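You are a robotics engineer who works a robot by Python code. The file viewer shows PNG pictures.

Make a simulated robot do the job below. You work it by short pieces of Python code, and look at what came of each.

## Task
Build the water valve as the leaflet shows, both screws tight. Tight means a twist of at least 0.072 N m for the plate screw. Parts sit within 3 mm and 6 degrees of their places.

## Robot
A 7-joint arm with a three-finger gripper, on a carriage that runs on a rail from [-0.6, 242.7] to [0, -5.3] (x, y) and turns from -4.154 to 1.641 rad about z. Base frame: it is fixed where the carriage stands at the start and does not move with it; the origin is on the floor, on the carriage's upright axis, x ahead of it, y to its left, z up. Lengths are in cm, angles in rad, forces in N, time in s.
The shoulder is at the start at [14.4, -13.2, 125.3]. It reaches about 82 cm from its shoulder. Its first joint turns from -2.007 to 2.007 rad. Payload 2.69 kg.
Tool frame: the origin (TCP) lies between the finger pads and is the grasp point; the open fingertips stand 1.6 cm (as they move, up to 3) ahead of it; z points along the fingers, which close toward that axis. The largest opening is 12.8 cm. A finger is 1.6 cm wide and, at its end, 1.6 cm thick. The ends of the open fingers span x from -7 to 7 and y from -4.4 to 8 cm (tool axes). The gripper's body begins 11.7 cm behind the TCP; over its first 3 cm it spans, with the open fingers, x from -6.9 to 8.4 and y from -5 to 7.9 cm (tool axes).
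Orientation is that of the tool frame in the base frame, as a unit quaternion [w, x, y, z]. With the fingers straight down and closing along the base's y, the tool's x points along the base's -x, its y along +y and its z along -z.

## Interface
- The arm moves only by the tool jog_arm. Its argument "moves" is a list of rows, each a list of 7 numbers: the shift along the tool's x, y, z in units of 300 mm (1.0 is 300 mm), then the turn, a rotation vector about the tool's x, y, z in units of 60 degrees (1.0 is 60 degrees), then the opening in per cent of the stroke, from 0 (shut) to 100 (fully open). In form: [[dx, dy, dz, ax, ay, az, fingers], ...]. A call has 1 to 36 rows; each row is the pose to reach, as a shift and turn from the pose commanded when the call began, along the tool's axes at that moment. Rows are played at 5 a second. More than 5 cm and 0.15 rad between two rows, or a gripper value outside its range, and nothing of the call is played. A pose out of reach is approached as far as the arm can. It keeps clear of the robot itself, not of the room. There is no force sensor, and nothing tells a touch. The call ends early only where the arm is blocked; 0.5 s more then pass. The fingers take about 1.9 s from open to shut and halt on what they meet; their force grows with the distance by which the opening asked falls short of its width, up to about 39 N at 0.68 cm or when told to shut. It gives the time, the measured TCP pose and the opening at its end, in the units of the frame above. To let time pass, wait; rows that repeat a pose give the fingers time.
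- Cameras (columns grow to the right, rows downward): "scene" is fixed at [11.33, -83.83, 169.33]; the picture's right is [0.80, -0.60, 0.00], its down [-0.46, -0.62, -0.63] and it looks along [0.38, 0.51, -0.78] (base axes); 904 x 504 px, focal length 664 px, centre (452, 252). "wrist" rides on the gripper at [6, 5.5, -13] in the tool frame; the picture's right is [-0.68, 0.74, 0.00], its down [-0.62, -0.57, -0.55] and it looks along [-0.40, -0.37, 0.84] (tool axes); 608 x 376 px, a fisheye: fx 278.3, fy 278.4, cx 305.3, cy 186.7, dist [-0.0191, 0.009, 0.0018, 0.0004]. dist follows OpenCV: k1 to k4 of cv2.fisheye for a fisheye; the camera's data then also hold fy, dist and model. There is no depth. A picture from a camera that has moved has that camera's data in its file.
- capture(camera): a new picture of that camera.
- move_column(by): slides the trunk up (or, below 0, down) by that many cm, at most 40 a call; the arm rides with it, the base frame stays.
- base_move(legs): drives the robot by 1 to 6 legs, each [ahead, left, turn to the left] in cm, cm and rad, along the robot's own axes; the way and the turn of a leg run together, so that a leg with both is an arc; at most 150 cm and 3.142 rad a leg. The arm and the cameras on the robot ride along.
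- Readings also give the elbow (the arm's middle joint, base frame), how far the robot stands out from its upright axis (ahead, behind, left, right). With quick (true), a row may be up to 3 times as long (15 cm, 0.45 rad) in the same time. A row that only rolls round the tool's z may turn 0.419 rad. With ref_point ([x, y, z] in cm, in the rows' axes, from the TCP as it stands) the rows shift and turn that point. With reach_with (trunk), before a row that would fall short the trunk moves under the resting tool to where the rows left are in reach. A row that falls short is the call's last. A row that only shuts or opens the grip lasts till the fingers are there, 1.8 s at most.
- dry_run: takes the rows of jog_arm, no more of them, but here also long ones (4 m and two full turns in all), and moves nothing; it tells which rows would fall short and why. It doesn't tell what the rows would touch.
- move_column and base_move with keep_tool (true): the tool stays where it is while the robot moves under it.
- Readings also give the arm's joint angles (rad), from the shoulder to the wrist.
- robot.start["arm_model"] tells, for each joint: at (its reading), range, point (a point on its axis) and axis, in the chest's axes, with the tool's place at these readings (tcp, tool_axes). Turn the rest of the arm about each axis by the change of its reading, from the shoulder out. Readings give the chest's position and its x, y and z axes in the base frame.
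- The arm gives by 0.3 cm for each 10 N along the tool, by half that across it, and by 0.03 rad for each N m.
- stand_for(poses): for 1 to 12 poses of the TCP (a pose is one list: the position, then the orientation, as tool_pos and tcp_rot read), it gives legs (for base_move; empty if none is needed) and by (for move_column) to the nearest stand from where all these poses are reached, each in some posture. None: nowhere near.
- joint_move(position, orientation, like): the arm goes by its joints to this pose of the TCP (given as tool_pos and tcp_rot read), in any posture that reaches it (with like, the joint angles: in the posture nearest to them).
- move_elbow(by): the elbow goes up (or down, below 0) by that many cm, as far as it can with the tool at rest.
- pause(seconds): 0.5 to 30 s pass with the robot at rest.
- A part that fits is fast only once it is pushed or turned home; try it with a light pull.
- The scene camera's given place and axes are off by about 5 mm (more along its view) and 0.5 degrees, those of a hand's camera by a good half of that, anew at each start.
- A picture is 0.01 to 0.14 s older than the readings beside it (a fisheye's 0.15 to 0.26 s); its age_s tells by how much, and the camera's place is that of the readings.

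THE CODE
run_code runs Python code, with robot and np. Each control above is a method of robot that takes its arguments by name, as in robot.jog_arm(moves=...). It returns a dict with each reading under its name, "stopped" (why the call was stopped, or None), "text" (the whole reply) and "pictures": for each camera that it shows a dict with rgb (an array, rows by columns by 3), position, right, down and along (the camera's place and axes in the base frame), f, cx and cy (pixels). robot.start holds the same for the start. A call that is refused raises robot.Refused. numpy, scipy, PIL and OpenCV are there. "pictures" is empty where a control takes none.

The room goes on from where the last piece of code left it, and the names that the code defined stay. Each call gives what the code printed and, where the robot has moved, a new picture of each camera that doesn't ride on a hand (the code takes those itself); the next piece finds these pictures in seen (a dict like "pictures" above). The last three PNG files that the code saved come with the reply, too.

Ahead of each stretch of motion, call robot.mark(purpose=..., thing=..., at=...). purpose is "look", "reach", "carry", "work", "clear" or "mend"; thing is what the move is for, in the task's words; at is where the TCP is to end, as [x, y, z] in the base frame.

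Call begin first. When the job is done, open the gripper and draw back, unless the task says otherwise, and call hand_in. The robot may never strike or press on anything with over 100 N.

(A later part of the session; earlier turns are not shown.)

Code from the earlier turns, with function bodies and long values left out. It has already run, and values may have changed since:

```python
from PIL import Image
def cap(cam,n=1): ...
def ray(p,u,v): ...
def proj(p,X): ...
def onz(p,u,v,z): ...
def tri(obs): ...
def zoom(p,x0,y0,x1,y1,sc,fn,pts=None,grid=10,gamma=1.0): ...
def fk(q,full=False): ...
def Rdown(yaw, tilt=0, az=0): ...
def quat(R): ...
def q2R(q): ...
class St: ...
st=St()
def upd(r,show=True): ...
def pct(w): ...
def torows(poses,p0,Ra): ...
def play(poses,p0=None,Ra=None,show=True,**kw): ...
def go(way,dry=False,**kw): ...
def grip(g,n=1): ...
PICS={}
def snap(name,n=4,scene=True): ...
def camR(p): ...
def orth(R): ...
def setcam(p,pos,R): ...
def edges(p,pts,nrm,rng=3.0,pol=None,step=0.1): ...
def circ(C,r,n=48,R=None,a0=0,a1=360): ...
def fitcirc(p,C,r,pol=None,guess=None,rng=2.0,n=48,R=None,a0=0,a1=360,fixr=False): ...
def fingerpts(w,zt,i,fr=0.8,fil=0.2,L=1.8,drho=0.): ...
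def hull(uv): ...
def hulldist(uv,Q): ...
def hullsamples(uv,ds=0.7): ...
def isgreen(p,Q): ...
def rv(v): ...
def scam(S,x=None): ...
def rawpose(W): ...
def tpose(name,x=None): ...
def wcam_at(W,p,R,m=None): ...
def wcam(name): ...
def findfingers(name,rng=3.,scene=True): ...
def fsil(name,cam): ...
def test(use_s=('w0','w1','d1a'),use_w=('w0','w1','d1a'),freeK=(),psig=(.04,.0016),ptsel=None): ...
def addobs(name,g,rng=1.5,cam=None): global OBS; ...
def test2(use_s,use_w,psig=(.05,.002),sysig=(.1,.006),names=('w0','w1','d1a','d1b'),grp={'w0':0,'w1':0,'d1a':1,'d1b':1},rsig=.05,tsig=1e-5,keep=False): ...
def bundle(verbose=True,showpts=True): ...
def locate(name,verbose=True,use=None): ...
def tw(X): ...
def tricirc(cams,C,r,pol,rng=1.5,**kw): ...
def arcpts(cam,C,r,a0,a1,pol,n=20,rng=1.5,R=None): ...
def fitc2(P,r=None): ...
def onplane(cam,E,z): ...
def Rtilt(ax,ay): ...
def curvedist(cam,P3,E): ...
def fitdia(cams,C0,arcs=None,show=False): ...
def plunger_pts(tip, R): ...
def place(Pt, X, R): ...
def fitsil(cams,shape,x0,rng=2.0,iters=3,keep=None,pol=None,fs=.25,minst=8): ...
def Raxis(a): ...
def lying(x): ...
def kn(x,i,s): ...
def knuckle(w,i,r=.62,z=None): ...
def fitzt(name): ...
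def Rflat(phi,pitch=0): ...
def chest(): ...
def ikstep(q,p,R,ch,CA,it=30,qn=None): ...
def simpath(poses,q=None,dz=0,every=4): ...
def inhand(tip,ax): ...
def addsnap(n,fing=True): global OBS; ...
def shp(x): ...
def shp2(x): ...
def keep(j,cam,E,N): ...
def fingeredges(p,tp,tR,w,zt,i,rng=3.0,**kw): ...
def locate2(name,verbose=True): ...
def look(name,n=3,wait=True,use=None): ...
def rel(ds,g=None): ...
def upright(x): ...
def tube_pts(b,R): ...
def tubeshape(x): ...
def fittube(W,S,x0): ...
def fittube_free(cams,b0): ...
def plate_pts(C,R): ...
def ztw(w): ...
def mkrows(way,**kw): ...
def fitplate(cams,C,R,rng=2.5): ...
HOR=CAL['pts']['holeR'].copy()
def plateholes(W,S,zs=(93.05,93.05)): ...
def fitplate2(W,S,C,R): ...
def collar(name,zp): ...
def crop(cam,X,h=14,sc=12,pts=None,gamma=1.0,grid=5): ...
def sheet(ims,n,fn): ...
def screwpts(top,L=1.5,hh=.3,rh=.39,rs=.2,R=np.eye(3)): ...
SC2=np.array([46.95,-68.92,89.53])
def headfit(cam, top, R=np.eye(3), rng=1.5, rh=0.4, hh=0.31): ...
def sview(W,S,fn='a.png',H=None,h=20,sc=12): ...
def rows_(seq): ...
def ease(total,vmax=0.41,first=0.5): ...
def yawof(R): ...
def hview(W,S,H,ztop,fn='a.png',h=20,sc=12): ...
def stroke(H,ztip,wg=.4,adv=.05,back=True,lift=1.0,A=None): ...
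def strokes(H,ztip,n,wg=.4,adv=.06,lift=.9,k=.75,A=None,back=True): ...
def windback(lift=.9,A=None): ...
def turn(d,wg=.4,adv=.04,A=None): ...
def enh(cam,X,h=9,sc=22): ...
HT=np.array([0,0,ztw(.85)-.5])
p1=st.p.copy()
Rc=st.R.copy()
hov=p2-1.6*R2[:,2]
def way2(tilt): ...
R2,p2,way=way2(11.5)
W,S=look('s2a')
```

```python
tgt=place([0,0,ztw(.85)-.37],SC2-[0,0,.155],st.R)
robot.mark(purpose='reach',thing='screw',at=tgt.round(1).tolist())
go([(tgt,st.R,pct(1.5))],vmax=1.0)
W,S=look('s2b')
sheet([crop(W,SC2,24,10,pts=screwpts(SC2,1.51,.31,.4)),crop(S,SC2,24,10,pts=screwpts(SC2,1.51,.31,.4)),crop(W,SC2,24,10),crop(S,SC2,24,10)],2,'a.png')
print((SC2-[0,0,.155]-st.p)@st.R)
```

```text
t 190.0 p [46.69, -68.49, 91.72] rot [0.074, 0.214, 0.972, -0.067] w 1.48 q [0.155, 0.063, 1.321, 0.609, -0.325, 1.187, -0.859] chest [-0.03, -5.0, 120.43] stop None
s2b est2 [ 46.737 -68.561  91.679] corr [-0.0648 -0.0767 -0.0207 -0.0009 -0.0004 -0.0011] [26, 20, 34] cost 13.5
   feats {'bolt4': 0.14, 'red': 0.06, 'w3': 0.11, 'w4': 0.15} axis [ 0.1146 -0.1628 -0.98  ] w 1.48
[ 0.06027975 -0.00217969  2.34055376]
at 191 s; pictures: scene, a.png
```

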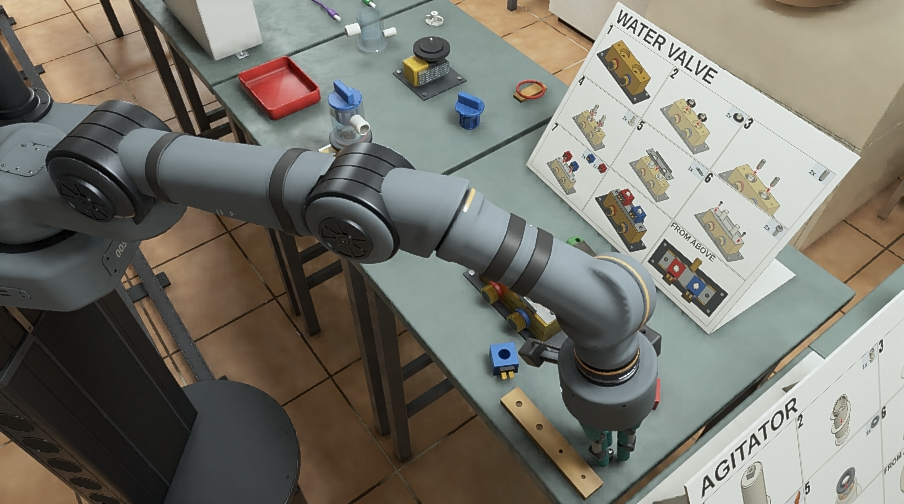

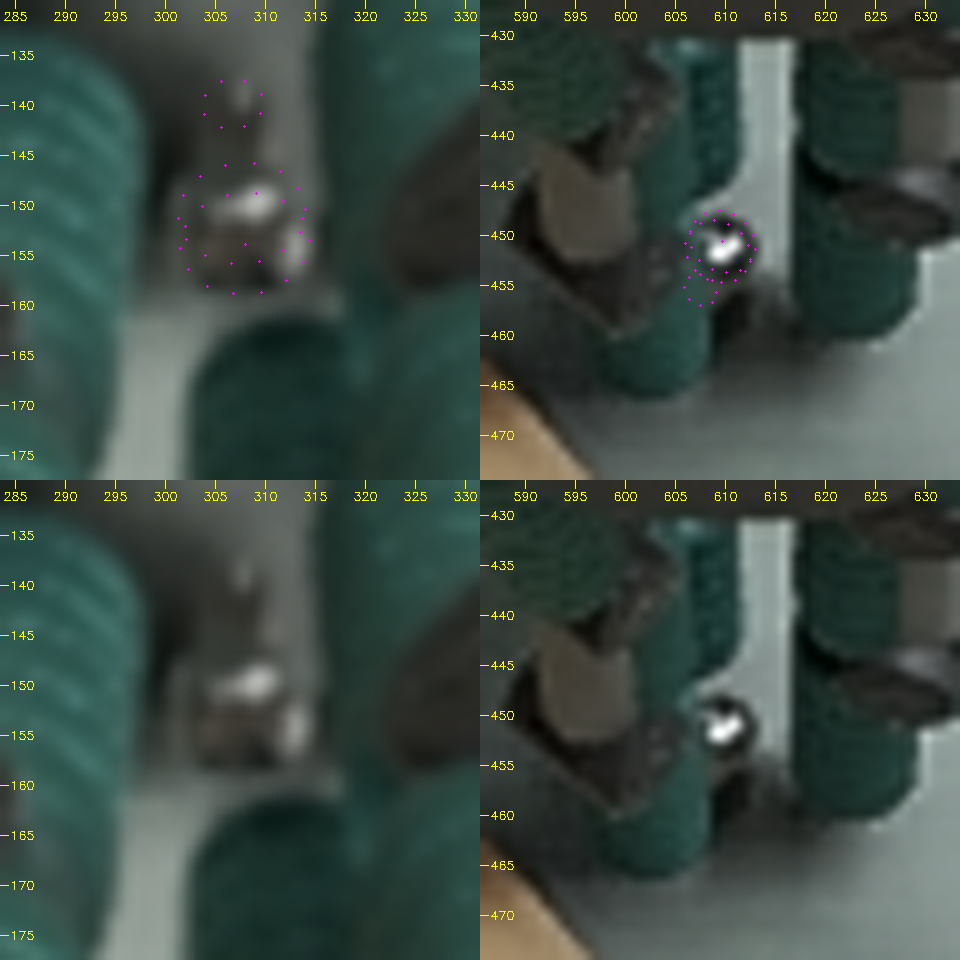

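```python
robot.mark(purpose='reach',thing='screw',at=st.p.round(1).tolist())
d=st.R@np.array([.07,.02,0])
play([(st.p+d,st.R,st.g),(st.p+d,st.R,pct(.42))])
W,S=look('s2g'); ims=[crop(W,SC2,24,10,pts=screwpts(SC2,1.51,.31,.4),gamma=.7),crop(S,SC2,24,10,pts=screwpts(SC2,1.51,.31,.4),gamma=.7)]
Ttop=(SC2-st.p)@st.R; Tax=st.R.T@np.array([0,0,1.]); print(Ttop,Tax)
robot.mark(purpose='carry',thing='screw',at=[53,-38.2,97.2])
go([(st.p+[0,.2,2],st.R,None),(st.p+[.8,2.5,5],st.R,None)],vmax=2)
W,S=look('s2l'); top=tw(Ttop)
ims+=[crop(W,top,24,10,pts=screwpts(top,1.51,.31,.4),gamma=.7),crop(S,top,24,10,pts=screwpts(top,1.51,.31,.4),gamma=.7),crop(W,top,24,10,gamma=.7),crop(S,top,24,10,gamma=.7)]
sheet(ims,2,'a.png')
```

```text
t 191.5 p [46.71, -68.48, 91.72] rot [0.074, 0.214, 0.972, -0.067] w 0.95 q [0.154, 0.063, 1.321, 0.609, -0.325, 1.185, -0.859] chest [-0.02, -5.0, 120.43] stop None
s2g est2 [ 46.751 -68.56   91.687] corr [-0.0511 -0.0754 -0.0127 -0.001  -0.0003 -0.0006] [10, 19, 25] cost 36.7
   feats {'bolt4': 0.07, 'red': 0.02, 'w3': 0.28, 'w4': 0.27} axis [ 0.1146 -0.1629 -0.98  ] w 0.87
[ 0.0470984 -0.0232965  2.1954125] [-0.17237672 -0.09984813 -0.97995746]
t 193.5 p [47.55, -65.88, 96.77] rot [0.074, 0.214, 0.972, -0.068] w 0.87 q [0.101, 0.089, 1.114, 0.852, -0.318, 1.143, -0.815] chest [-0.02, -5.0, 120.42] stop None
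s2l est2 [ 47.605 -65.986  96.788] corr [-0.053  -0.0256 -0.0197  0.0015  0.0002 -0.0007] [4, 39, 40] cost 9.8
   feats {'bolt4': 0.13, 'red': 0.02, 'w2': 0.36, 'w3': 0.03, 'w4': 0.34} axis [ 0.1132 -0.163  -0.9801] w 0.87
at 194 s; pictures: scene, a.png
```

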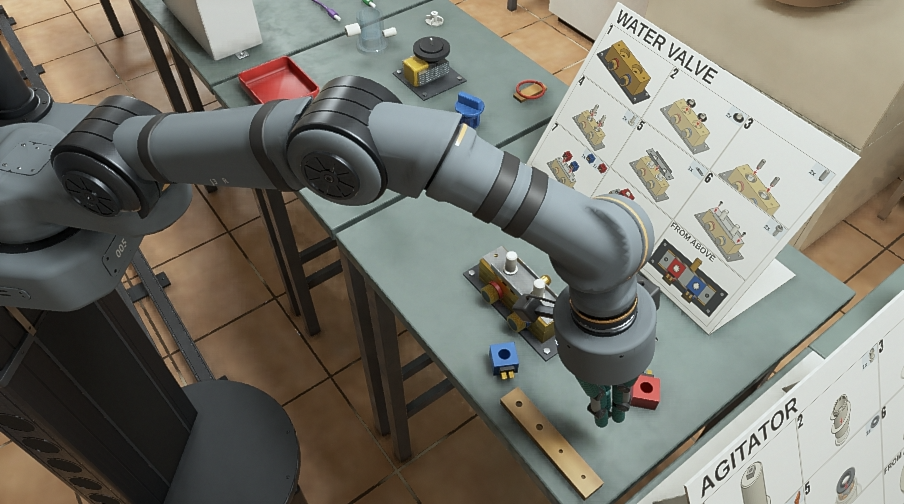

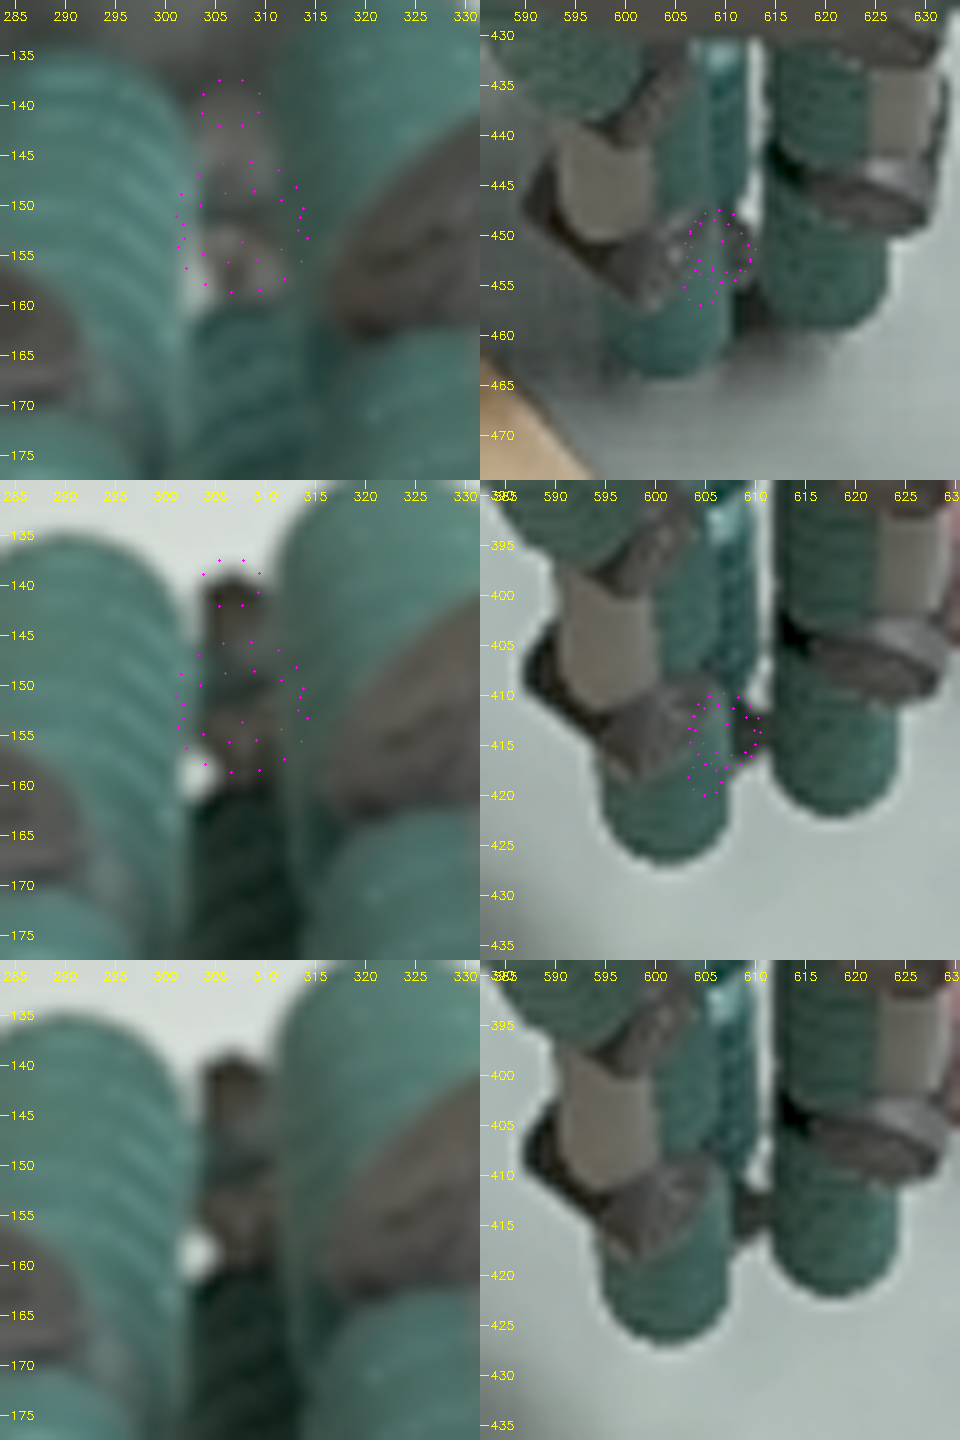

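```python
def tipfit(W,T0):
    X=tw(T0); cam=np.array(W['position']); az=np.degrees(np.arctan2(cam[1]-X[1],cam[0]-X[0]))
    for rng in (2,1.2):
        E=arcpts(W,X,.2,az-80,az+80,None,n=15,rng=rng); c,_=fitc2(onplane(W,E,X[2]),.2); X=np.array([c[0],c[1],X[2]])
    return (X-st.p)@st.R,E
T0=Ttop-1.51*Tax-np.array([.08,.05,0]); TIP2,E=tipfit(W,T0); print(T0,TIP2)
im0=crop(W,tw(TIP2),12,20,pts=circ(tw(TIP2),.2,16),gamma=.7)
R2c=st.R.copy()
hov=place(TIP2,[HOR[0]+.05,HOR[1]+.05,95.2],R2c)
robot.mark(purpose='carry',thing='screw',at=hov.round(1).tolist())
go([([48.3,-55,100.3],R2c,None),([48.8,-41,100.5],R2c,None),(hov+[-1,0.4,1.0],R2c,None),(hov,R2c,None)],vmax=3)
W,S=look('s2p')
pts=np.vstack([circ(tw(TIP2),.2,12),circ([HOR[0],HOR[1],93.13],.29,16)])
sheet([im0,crop(W,[HOR[0],HOR[1],94.2],20,12,pts=pts,gamma=.7),crop(W,[HOR[0],HOR[1],94.2],20,12,gamma=.7),crop(S,[HOR[0],HOR[1],94.2],20,12,pts=pts,gamma=.7)],2,'a.png')
Image.fromarray(W['rgb']).resize((1216,752)).save('c.png')
```

```text
[0.22738725 0.07747418 3.67514825] [0.23514005 0.04787705 3.67682616]
t 197.1 p [53.07, -37.94, 98.77] rot [0.072, 0.214, 0.972, -0.068] w 0.87 q [-0.489, 0.33, 0.593, 1.866, -0.298, 0.583, -0.182] chest [0.06, -5.0, 120.29] stop None
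s2p est2 [ 52.975 -37.957  98.856] corr [ 0.0027  0.0028  0.0831 -0.0023  0.0004 -0.0004] [4, 35, 38] cost 13.6
   feats {'blue': 0.13, 'bolt1': 0.06, 'bolt2': 0.18, 'bolt3': 0.18, 'w1': 0.06, 'w2': 0.09, 'w3': 0.08} axis [ 0.1129 -0.1646 -0.9799] w 0.87
at 198 s; pictures: scene, a.png, c.png
```

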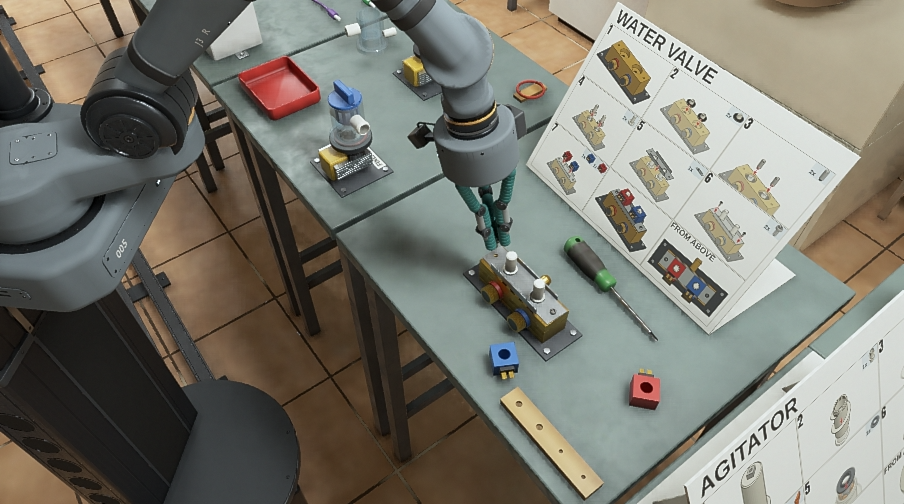

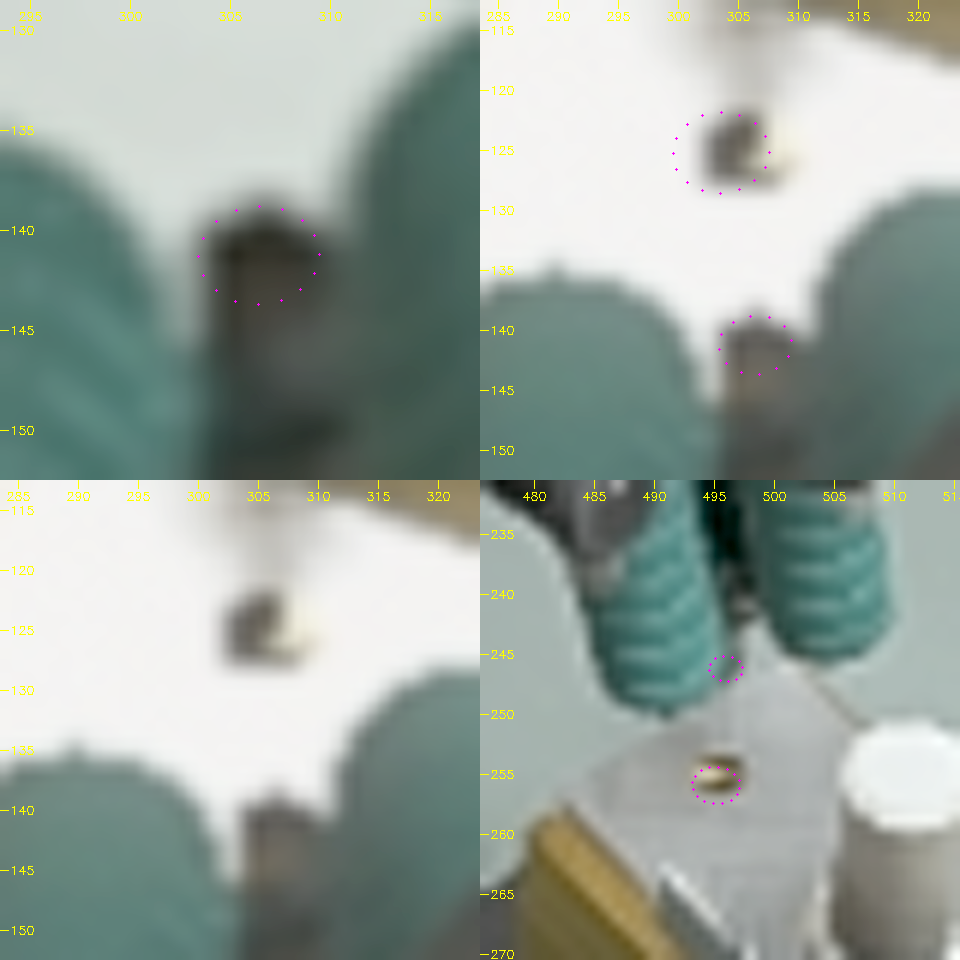

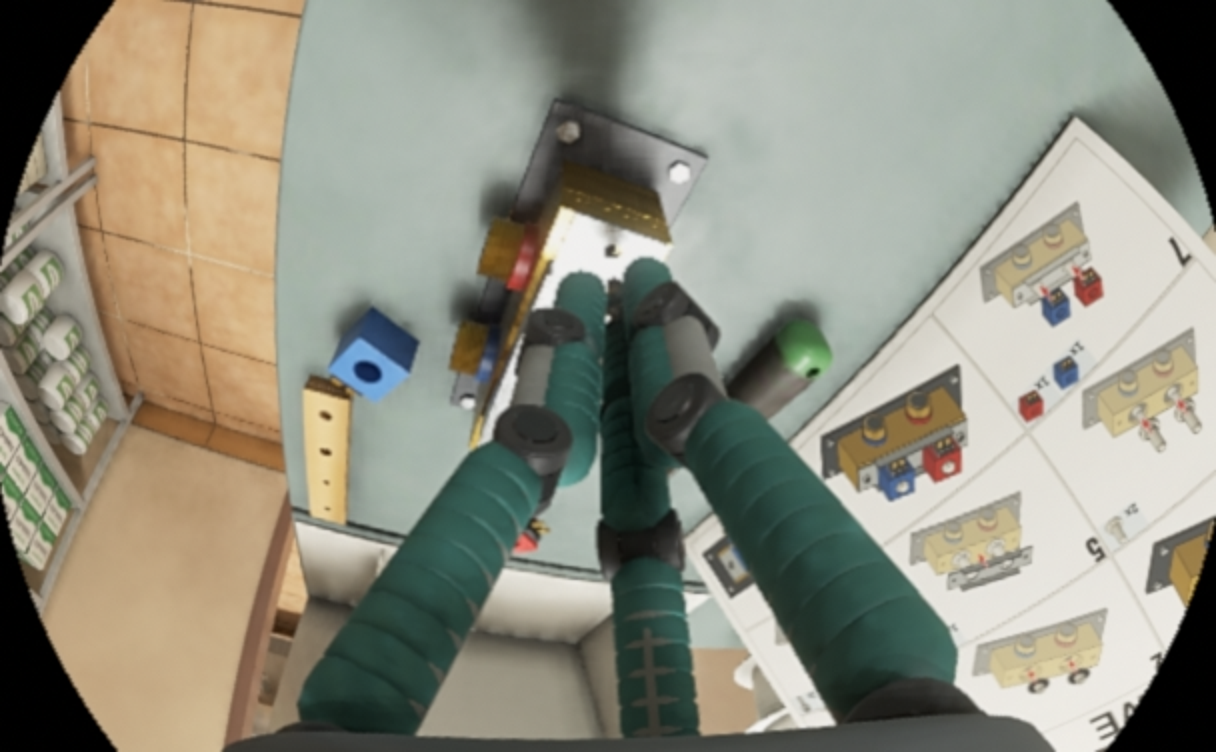

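```python
PH=onz(W,306.0,125.0,93.13); print(PH-HOR)
PH=np.array([HOR[0]+.155,HOR[1]+.08,93.13])
tgt=place(TIP2,[PH[0]-.02,PH[1]-.01,93.45],st.R)
robot.mark(purpose='carry',thing='screw',at=tgt.round(1).tolist())
go([(tgt,st.R,None)],vmax=1.0)
def v2(W,S,fn='a.png'):
    pts=np.vstack([circ(tw(TIP2),.2,12),circ(PH,.29,16)]); X=[HOR[0],HOR[1],93.6]
    sheet([crop(W,X,16,15,pts=pts,gamma=.7),crop(S,X,16,15,pts=pts,gamma=.7),crop(W,X,16,15,gamma=.7),crop(S,X,16,15,gamma=.7)],2,fn)
    print('tip',tw(TIP2).round(3),'-plate',(tw(TIP2)-PH)[:2].round(3),'-body',(tw(TIP2)-HOR)[:2].round(3))
W,S=look('s2q'); v2(W,S)
```

```text
[0.15373114 0.0837207  0.20505144]
t 198.8 p [53.06, -37.99, 97.11] rot [0.072, 0.214, 0.972, -0.068] w 0.87 q [-0.496, 0.34, 0.639, 1.874, -0.298, 0.52, -0.148] chest [0.05, -5.01, 120.29] stop None
s2q est2 [ 53.06  -37.959  97.095] corr [ 0.0145  0.0493  0.0155  0.001  -0.     -0.0001] [4, 41, 27] cost 12.8
   feats {'blue': 0.07, 'bolt1': 0.14, 'bolt2': 0.26, 'bolt3': 0.17, 'w1': 0.1, 'w2': 0.07} axis [ 0.1127 -0.1623 -0.9803] w 0.87
tip [ 53.283 -38.417  93.446] -plate [0.014 0.006] -body [0.169 0.086]
at 199 s; pictures: scene, a.png
```

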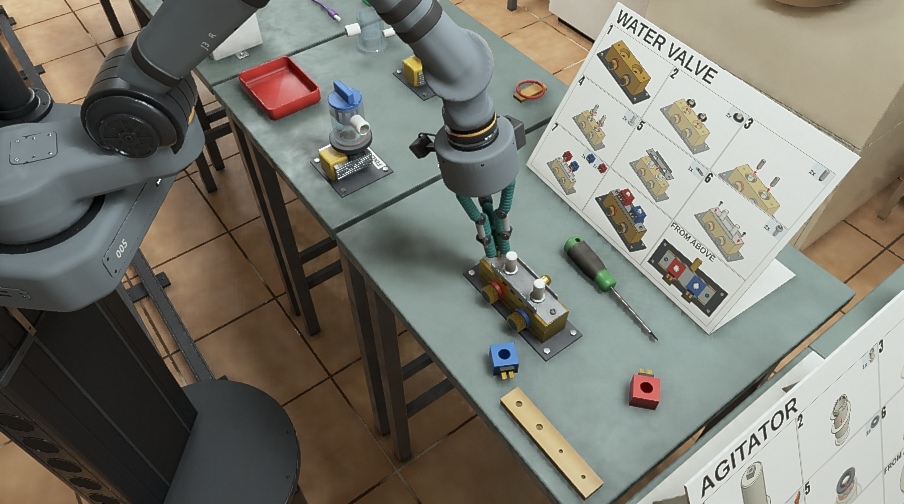

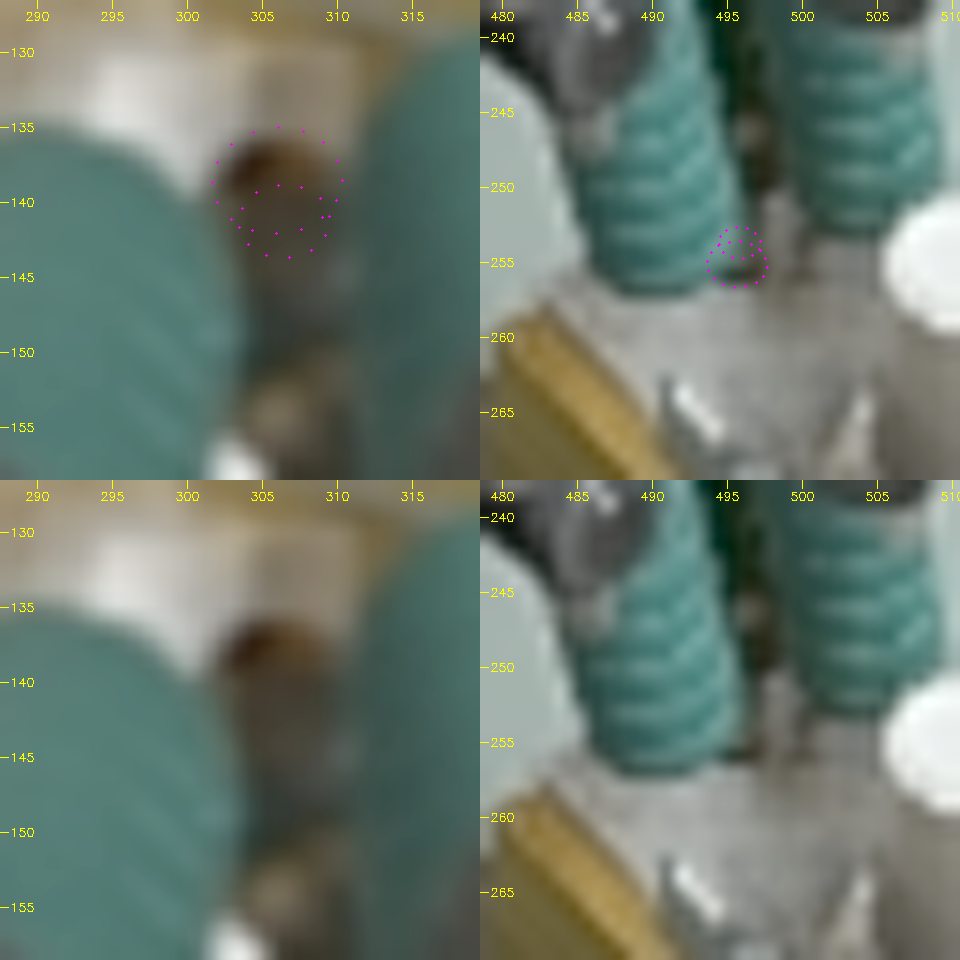

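```python
robot.mark(purpose='carry',thing='screw',at=[52.87,-38.05,96.63])
rel([[-.03,-.015,-.25],[-.04,-.02,-.47],[-.05,-.025,-.47],[-.12,-.06,-.47],[-.185,-.09,-.47]])
W,S=look('s2r'); v2(W,S)
sheet([zoom(x,470,240,530,290,9,None,gamma=.7) for x in (scam(PICS['s2q'][1]),S)],2,'b.png')
```

```text
t 200.5 p [53.0, -38.06, 96.49] rot [0.073, 0.214, 0.972, -0.068] w 0.87 q [-0.492, 0.342, 0.649, 1.88, -0.293, 0.499, -0.147] chest [0.06, -4.99, 120.29] stop None
s2r est2 [ 52.895 -38.129  96.544] corr [-0.0527  0.0208 -0.0292 -0.0014  0.0003  0.0002] [5, 41, 17] cost 20.4
   feats {'blue': 0.11, 'bolt1': 0.09, 'bolt2': 0.08, 'bolt3': 0.42, 'w1': 0.1, 'w2': 0.11} axis [ 0.1143 -0.163  -0.98  ] w 0.87
tip [ 53.125 -38.59   92.896] -plate [-0.145 -0.167] -body [ 0.01  -0.087]
at 201 s; pictures: scene, a.png, b.png
```

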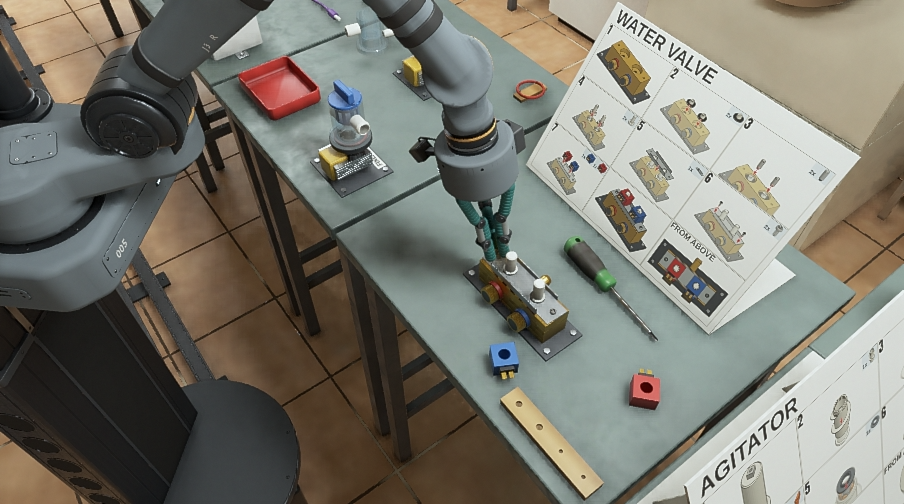

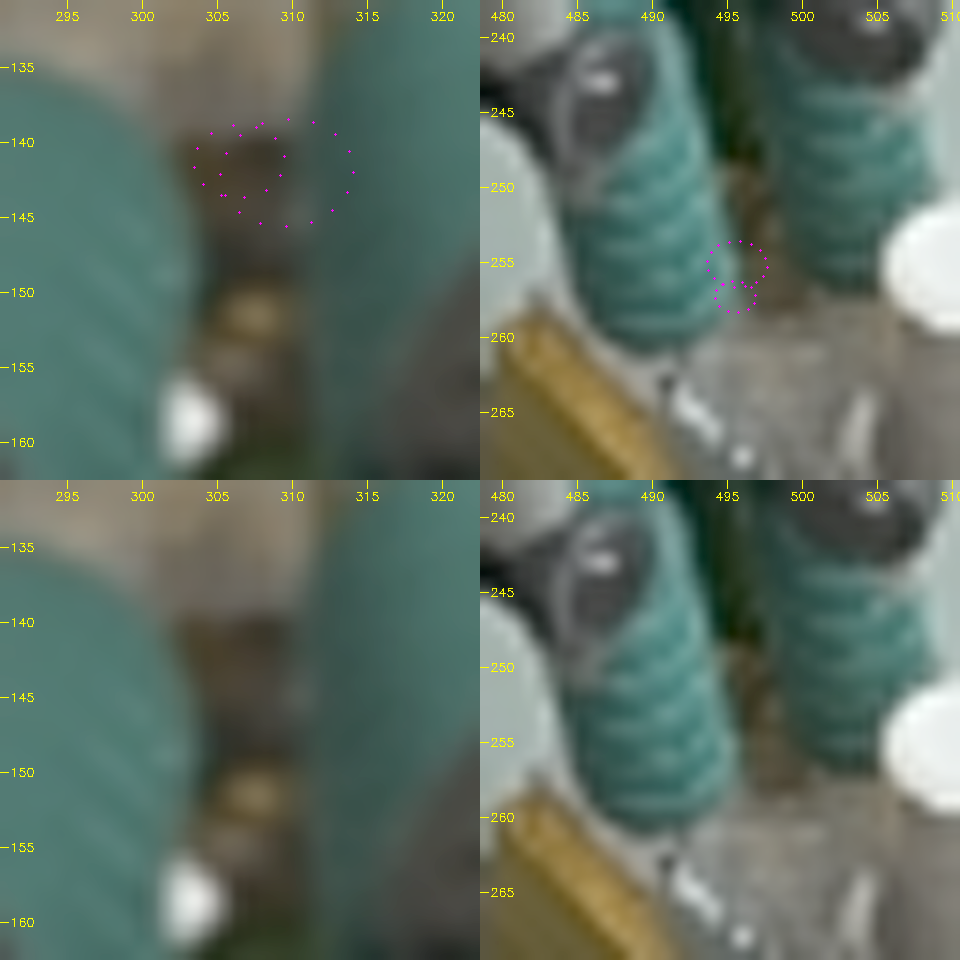

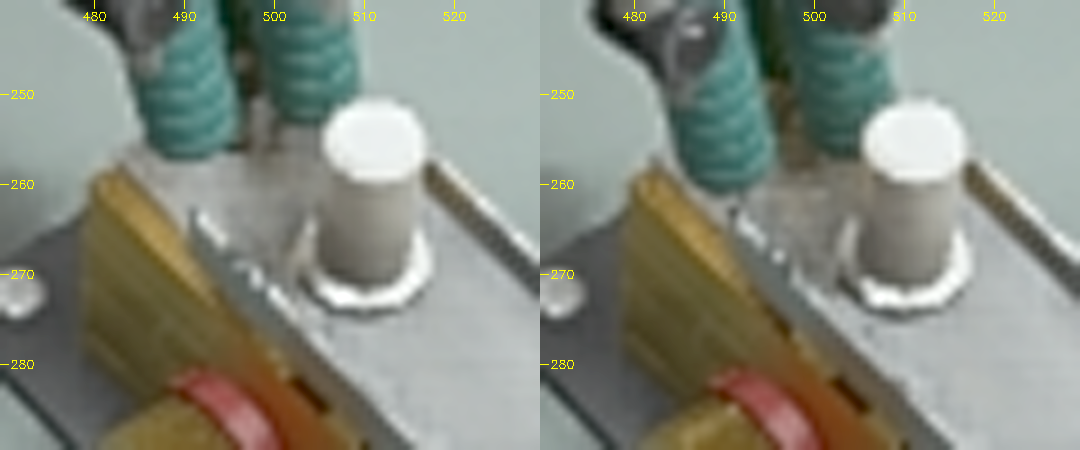

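```python
robot.mark(purpose='carry',thing='screw',at=[52.88,-38.07,96.2])
rel([[-.01,.06,0],[-.01,.06,-.15],[-.01,.06,-.35]])
W,S=look('s2s'); v2(W,S)
```

```text
t 202.0 p [52.79, -38.1, 96.19] rot [0.073, 0.214, 0.972, -0.068] w 0.87 q [-0.496, 0.347, 0.656, 1.887, -0.297, 0.482, -0.136] chest [0.05, -5.0, 120.29] stop None
s2s est2 [ 52.805 -38.095  96.164] corr [ 0.0455 -0.094  -0.0439 -0.0021 -0.0003 -0.0006] [5, 37, 16] cost 17.5
   feats {'blue': 0.05, 'bolt1': 0.04, 'bolt2': 0.41, 'bolt3': 0.22, 'red': 0.18, 'w1': 0.21, 'w2': 0.12} axis [ 0.1129 -0.1648 -0.9798] w 0.87
tip [ 53.03  -38.563  92.516] -plate [-0.24 -0.14] -body [-0.085 -0.06 ]
at 203 s; pictures: scene, a.png
```

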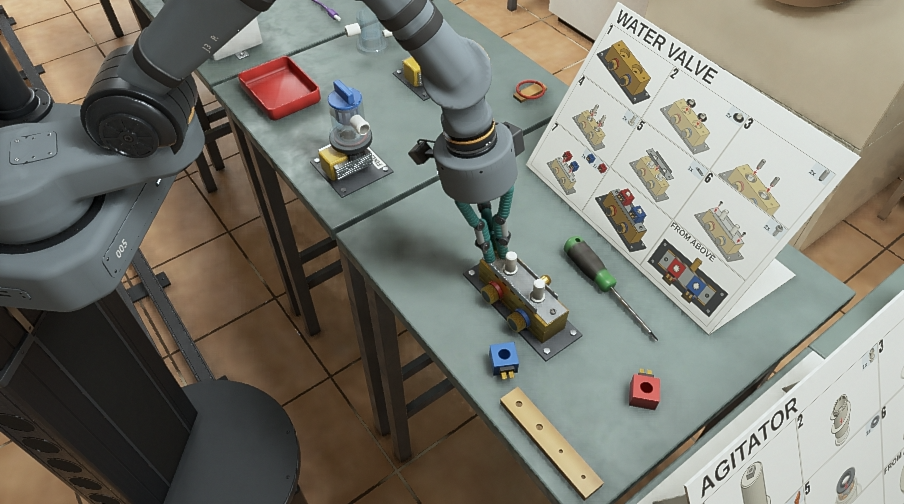

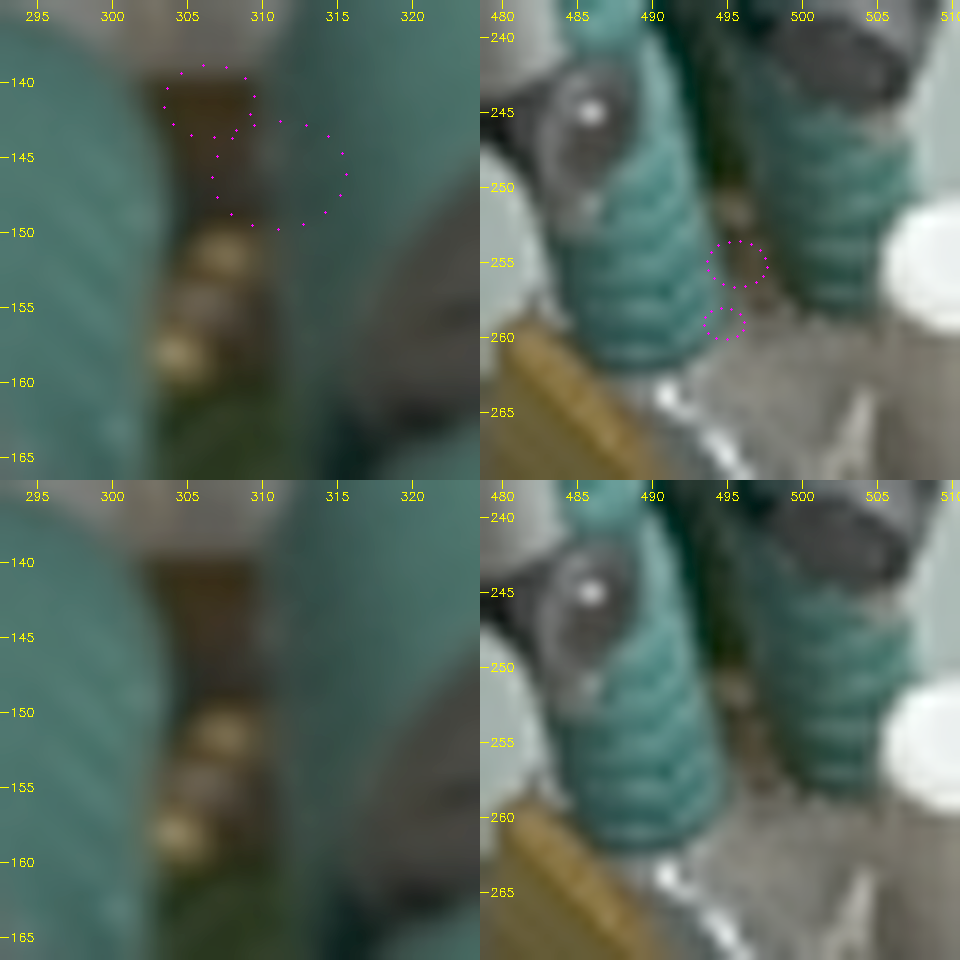

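```python
robot.mark(purpose='work',thing='screw',at=[53.1,-38.5,97.1])
p1=st.p.copy(); Rc=st.R.copy(); hov=np.array([HOR[0],HOR[1]+.05,97.1])
play([(p1,Rc,pct(1.25)),(p1+[-.03,.06,.6],Rc,pct(1.25)),(p1+[0,0,1.1],Rdown(-25,9,-55),pct(1.25)),((p1+hov)/2+[0,-.05,.55],Rdown(-22,4,-55),pct(1.25)),(hov,Rdown(-18),pct(1.25))]+[(hov,Rdown(-18+130*s),pct(1.25)) for s in ease(np.radians(130))])
W,S=look('s2u'); hview(W,S,HOR,93.8); print(yawof(st.R))
Image.fromarray(W['rgb']).resize((1216,752)).save('c.png')
```

```text
t 205.4 p [53.13, -38.49, 97.21] rot [0.001, 0.83, -0.558, -0.001] w 1.3 q [-0.045, -0.225, 0.757, 1.581, -0.251, 0.939, -2.683] chest [0.06, -5.01, 120.29] stop None
s2u est2 [ 53.082 -38.489  97.194] corr [ 0.1067 -0.1171  0.0068 -0.0006 -0.0002  0.0006] [28, 34, 5] cost 11.5
   feats {'bolt1': 0.04} axis [-0.0012 -0.0017 -1.    ] w 1.3
111.85839196141025
at 206 s; pictures: scene, a.png, c.png
```

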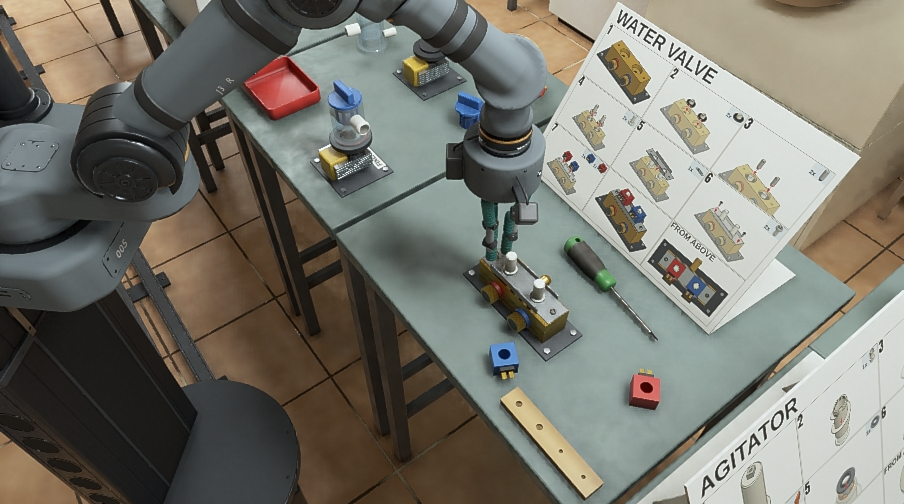

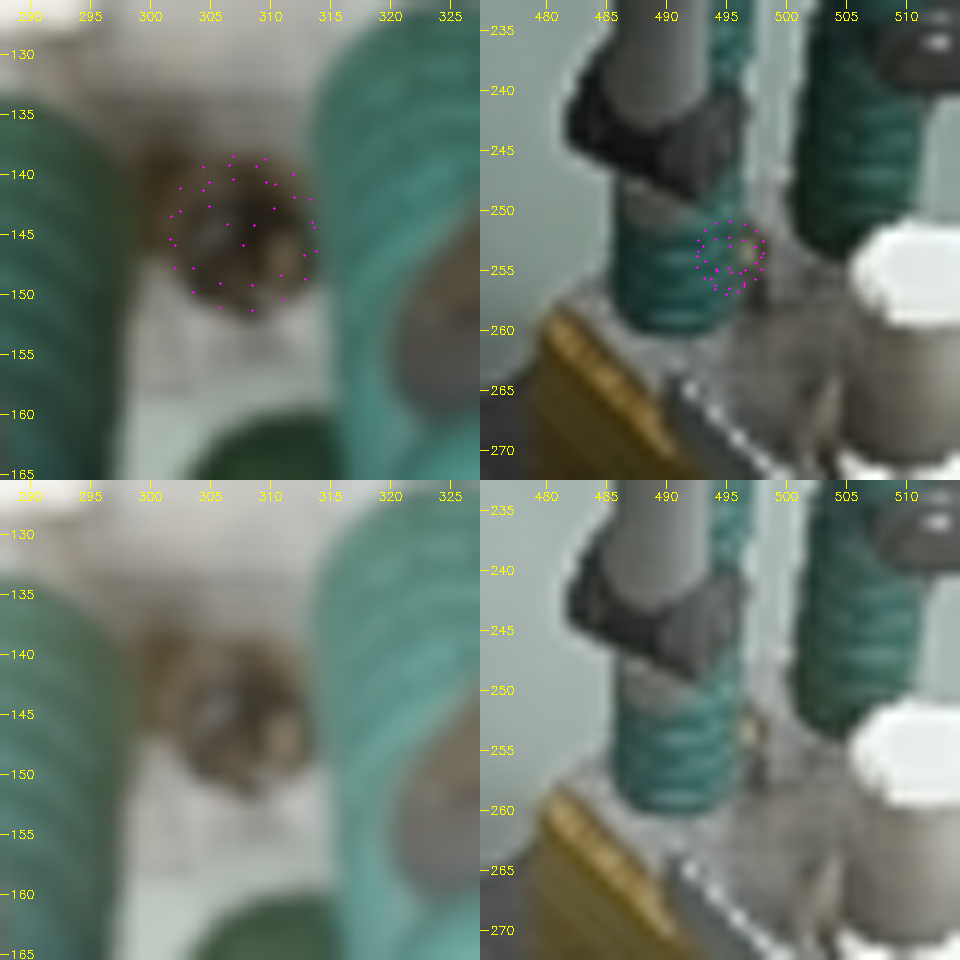

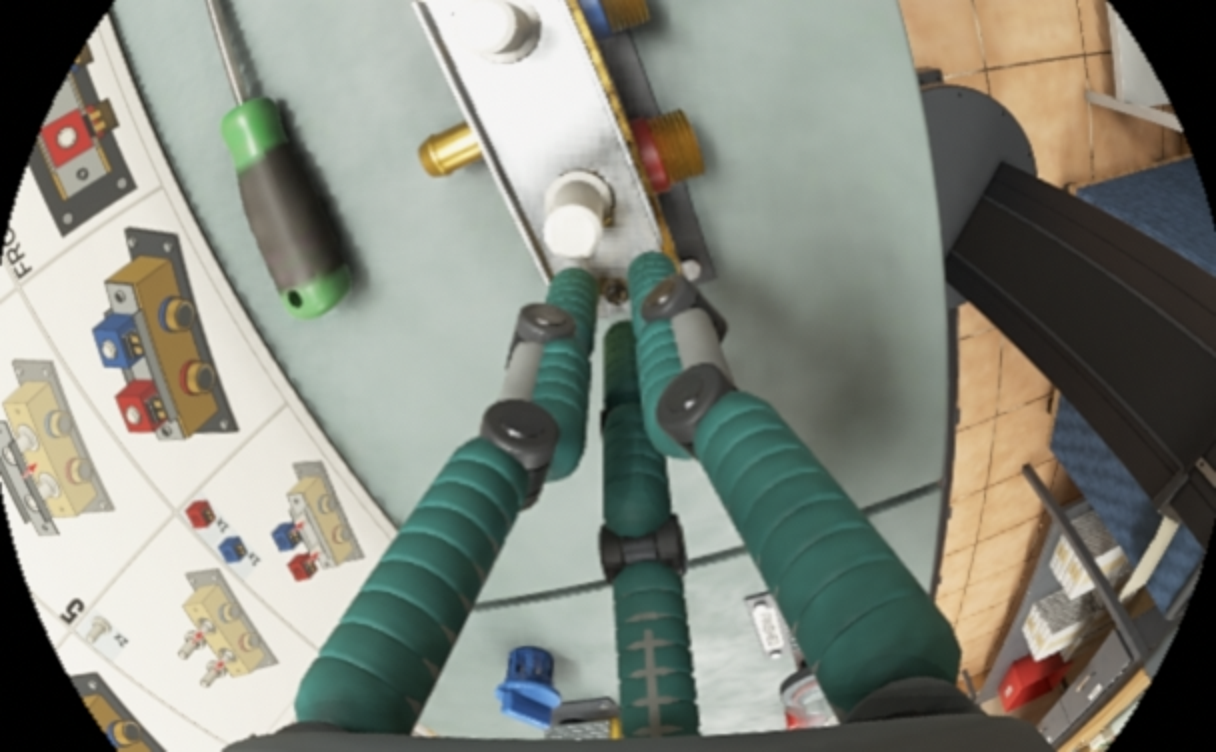

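```python
robot.mark(purpose='work',thing='screw',at=[53.1,-38.5,96.05])
d=(np.array([HOR[0],HOR[1]+.02,93.32+ztw(.85)])-st.p)@st.R
print(turn(d,adv=.05)); windback()
for i in range(2):
    print(turn((0,0,.88),adv=.05)); windback()
W,S=look('s2v'); hview(W,S,HOR,93.62); print(yawof(st.R))
```

```text
t 207.2 p [53.1, -38.45, 95.96] rot [-0.001, 0.827, -0.562, 0.002] w 0.91 q [-0.042, -0.225, 0.775, 1.6, -0.236, 0.888, -2.662] chest [0.08, -5.04, 120.29] stop None
t 210.7 p [53.1, -38.45, 95.96] rot [0.003, 0.945, -0.327, 0.003] w 0.91 q [-0.763, 0.745, 0.859, 1.415, -0.271, 1.004, 2.813] chest [0.07, -5.05, 120.27] stop None
(0.91, 0.91, 95.96)
t 214.6 p [53.33, -38.51, 96.93] rot [0.002, 0.831, -0.557, 0.0] w 1.19 q [-0.028, -0.246, 0.763, 1.576, -0.251, 0.935, -2.677] chest [0.06, -5.01, 120.24] stop None
t 216.0 p [53.16, -38.55, 96.03] rot [0.001, 0.829, -0.56, 0.0] w 0.87 q [-0.026, -0.246, 0.78, 1.585, -0.241, 0.906, -2.665] chest [0.05, -4.94, 120.29] stop None
t 219.6 p [53.2, -38.41, 95.99] rot [0.001, 0.946, -0.326, 0.001] w 0.87 q [-0.768, 0.752, 0.867, 1.396, -0.276, 1.023, 2.803] chest [0.06, -4.92, 120.33] stop None
(0.87, 0.87, 95.99)
t 223.6 p [53.1, -38.47, 96.72] rot [0.0, 0.83, -0.557, 0.001] w 1.2 q [-0.005, -0.274, 0.763, 1.583, -0.241, 0.925, -2.674] chest [0.04, -4.96, 120.34] stop None
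t 225.2 p [52.96, -38.37, 96.03] rot [-0.001, 0.829, -0.56, 0.001] w 0.86 q [-0.007, -0.272, 0.782, 1.585, -0.237, 0.901, -2.66] chest [0.06, -4.93, 120.33] stop None
t 228.8 p [52.96, -38.34, 96.01] rot [0.004, 0.944, -0.329, 0.003] w 0.86 q [-0.761, 0.74, 0.859, 1.414, -0.276, 1.007, 2.82] chest [0.01, -4.94, 120.26] stop None
(0.86, 0.86, 96.01)
t 233.0 p [53.11, -38.44, 96.84] rot [0.0, 0.829, -0.559, 0.0] w 1.2 q [-0.047, -0.22, 0.759, 1.59, -0.243, 0.922, -2.681] chest [0.04, -4.94, 120.28] stop None
s2v est2 [ 53.131 -38.437  96.823] corr [ 0.1141 -0.0459  0.0275 -0.0001  0.0002  0.0001] [30, 33, 4] cost 7.5
   feats {'bolt1': 0.02} axis [ 0.001  -0.0013 -1.    ] w 1.2
111.87768946340861
at 233 s; pictures: scene, a.png
```

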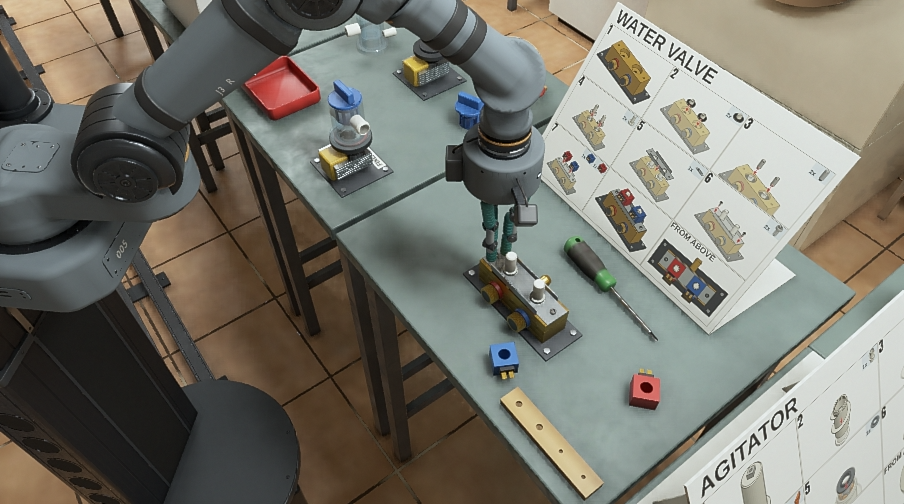

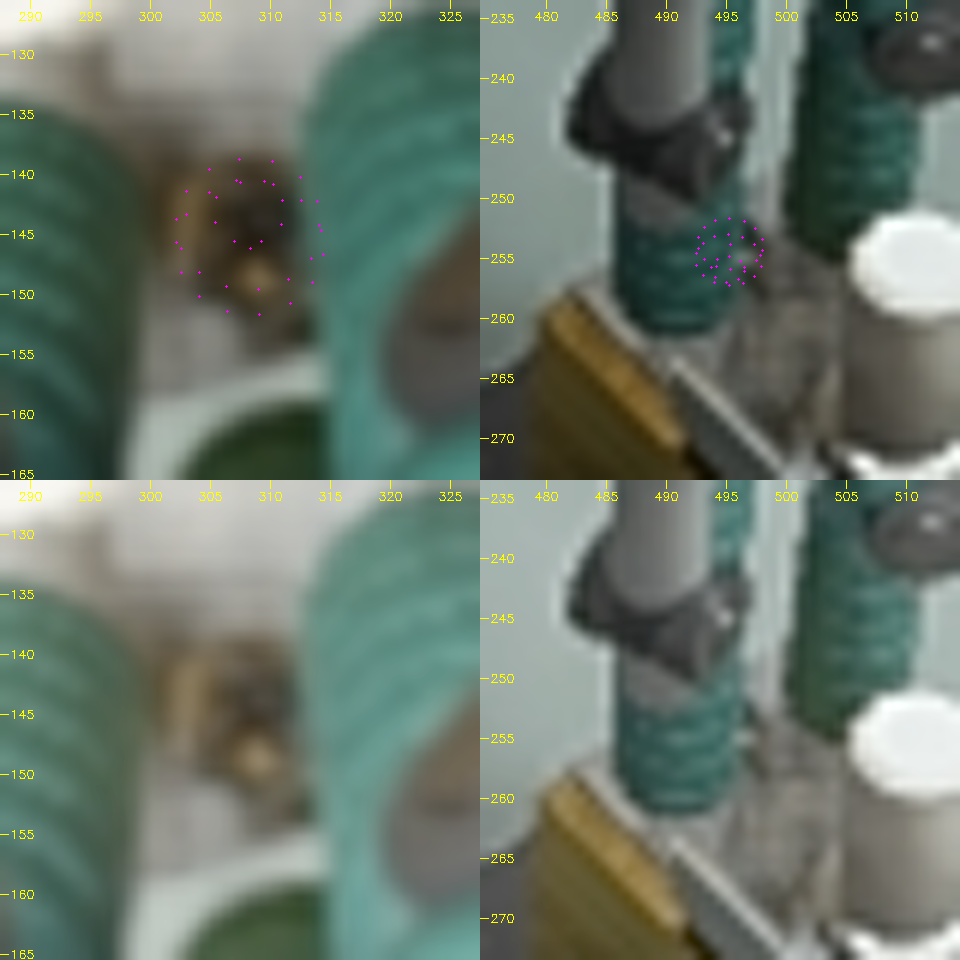

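```python
robot.mark(purpose='work',thing='screw',at=[53.1,-38.5,95.95])
print(turn((0,0,.87),adv=.03)); windback()
W,S=look('s2w')
print(turn((0,0,.88),adv=.02)); windback()
W,S=look('s2x'); hview(W,S,HOR,93.5)
sheet([enh(wcam(n),[*HOR[:2],z]) for n,z in [('s2u',93.8),('s2v',93.62),('s2w',93.56),('s2x',93.5)]],4,'b.png')
```

```text
t 234.7 p [53.16, -38.45, 95.89] rot [0.0, 0.828, -0.561, 0.001] w 0.89 q [-0.045, -0.222, 0.777, 1.593, -0.237, 0.895, -2.667] chest [0.03, -4.94, 120.28] stop None
t 238.3 p [53.16, -38.44, 95.88] rot [0.003, 0.945, -0.327, 0.002] w 0.89 q [-0.749, 0.724, 0.853, 1.421, -0.274, 1.005, 2.82] chest [-0.14, -5.11, 120.09] stop None
(0.89, 0.89, 95.88)
t 242.3 p [53.08, -38.38, 96.79] rot [-0.001, 0.829, -0.559, 0.001] w 1.19 q [-0.033, -0.239, 0.757, 1.593, -0.241, 0.92, -2.677] chest [-0.03, -4.96, 120.28] stop None
s2w est2 [ 53.098 -38.394  96.842] corr [ 0.1216 -0.0253  0.0328  0.0003  0.0002 -0.0016] [32, 34, 7] cost 17.1
   feats {} axis [ 0.0014  0.0003 -1.    ] w 1.19
t 244.0 p [53.03, -38.51, 96.05] rot [-0.001, 0.828, -0.561, 0.001] w 0.88 q [-0.031, -0.237, 0.777, 1.597, -0.232, 0.89, -2.663] chest [-0.04, -4.98, 120.28] stop None
t 247.8 p [53.04, -38.51, 96.05] rot [0.002, 0.945, -0.326, 0.002] w 0.88 q [-0.747, 0.724, 0.859, 1.415, -0.272, 1.009, 2.813] chest [-0.07, -5.0, 120.3] stop None
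(0.88, 0.88, 96.05)
t 251.7 p [53.03, -38.4, 96.78] rot [0.0, 0.829, -0.559, 0.0] w 1.19 q [0.009, -0.295, 0.768, 1.574, -0.244, 0.934, -2.667] chest [-0.05, -4.99, 120.29] stop None
s2x est2 [ 53.089 -38.46   96.787] corr [ 0.1499 -0.1044 -0.0316  0.     -0.0005 -0.0002] [31, 32, 5] cost 9.2
   feats {'bolt1': 0.05} axis [ 0.0012  0.0018 -1.    ] w 1.19
at 252 s; pictures: scene, a.png, b.png
```

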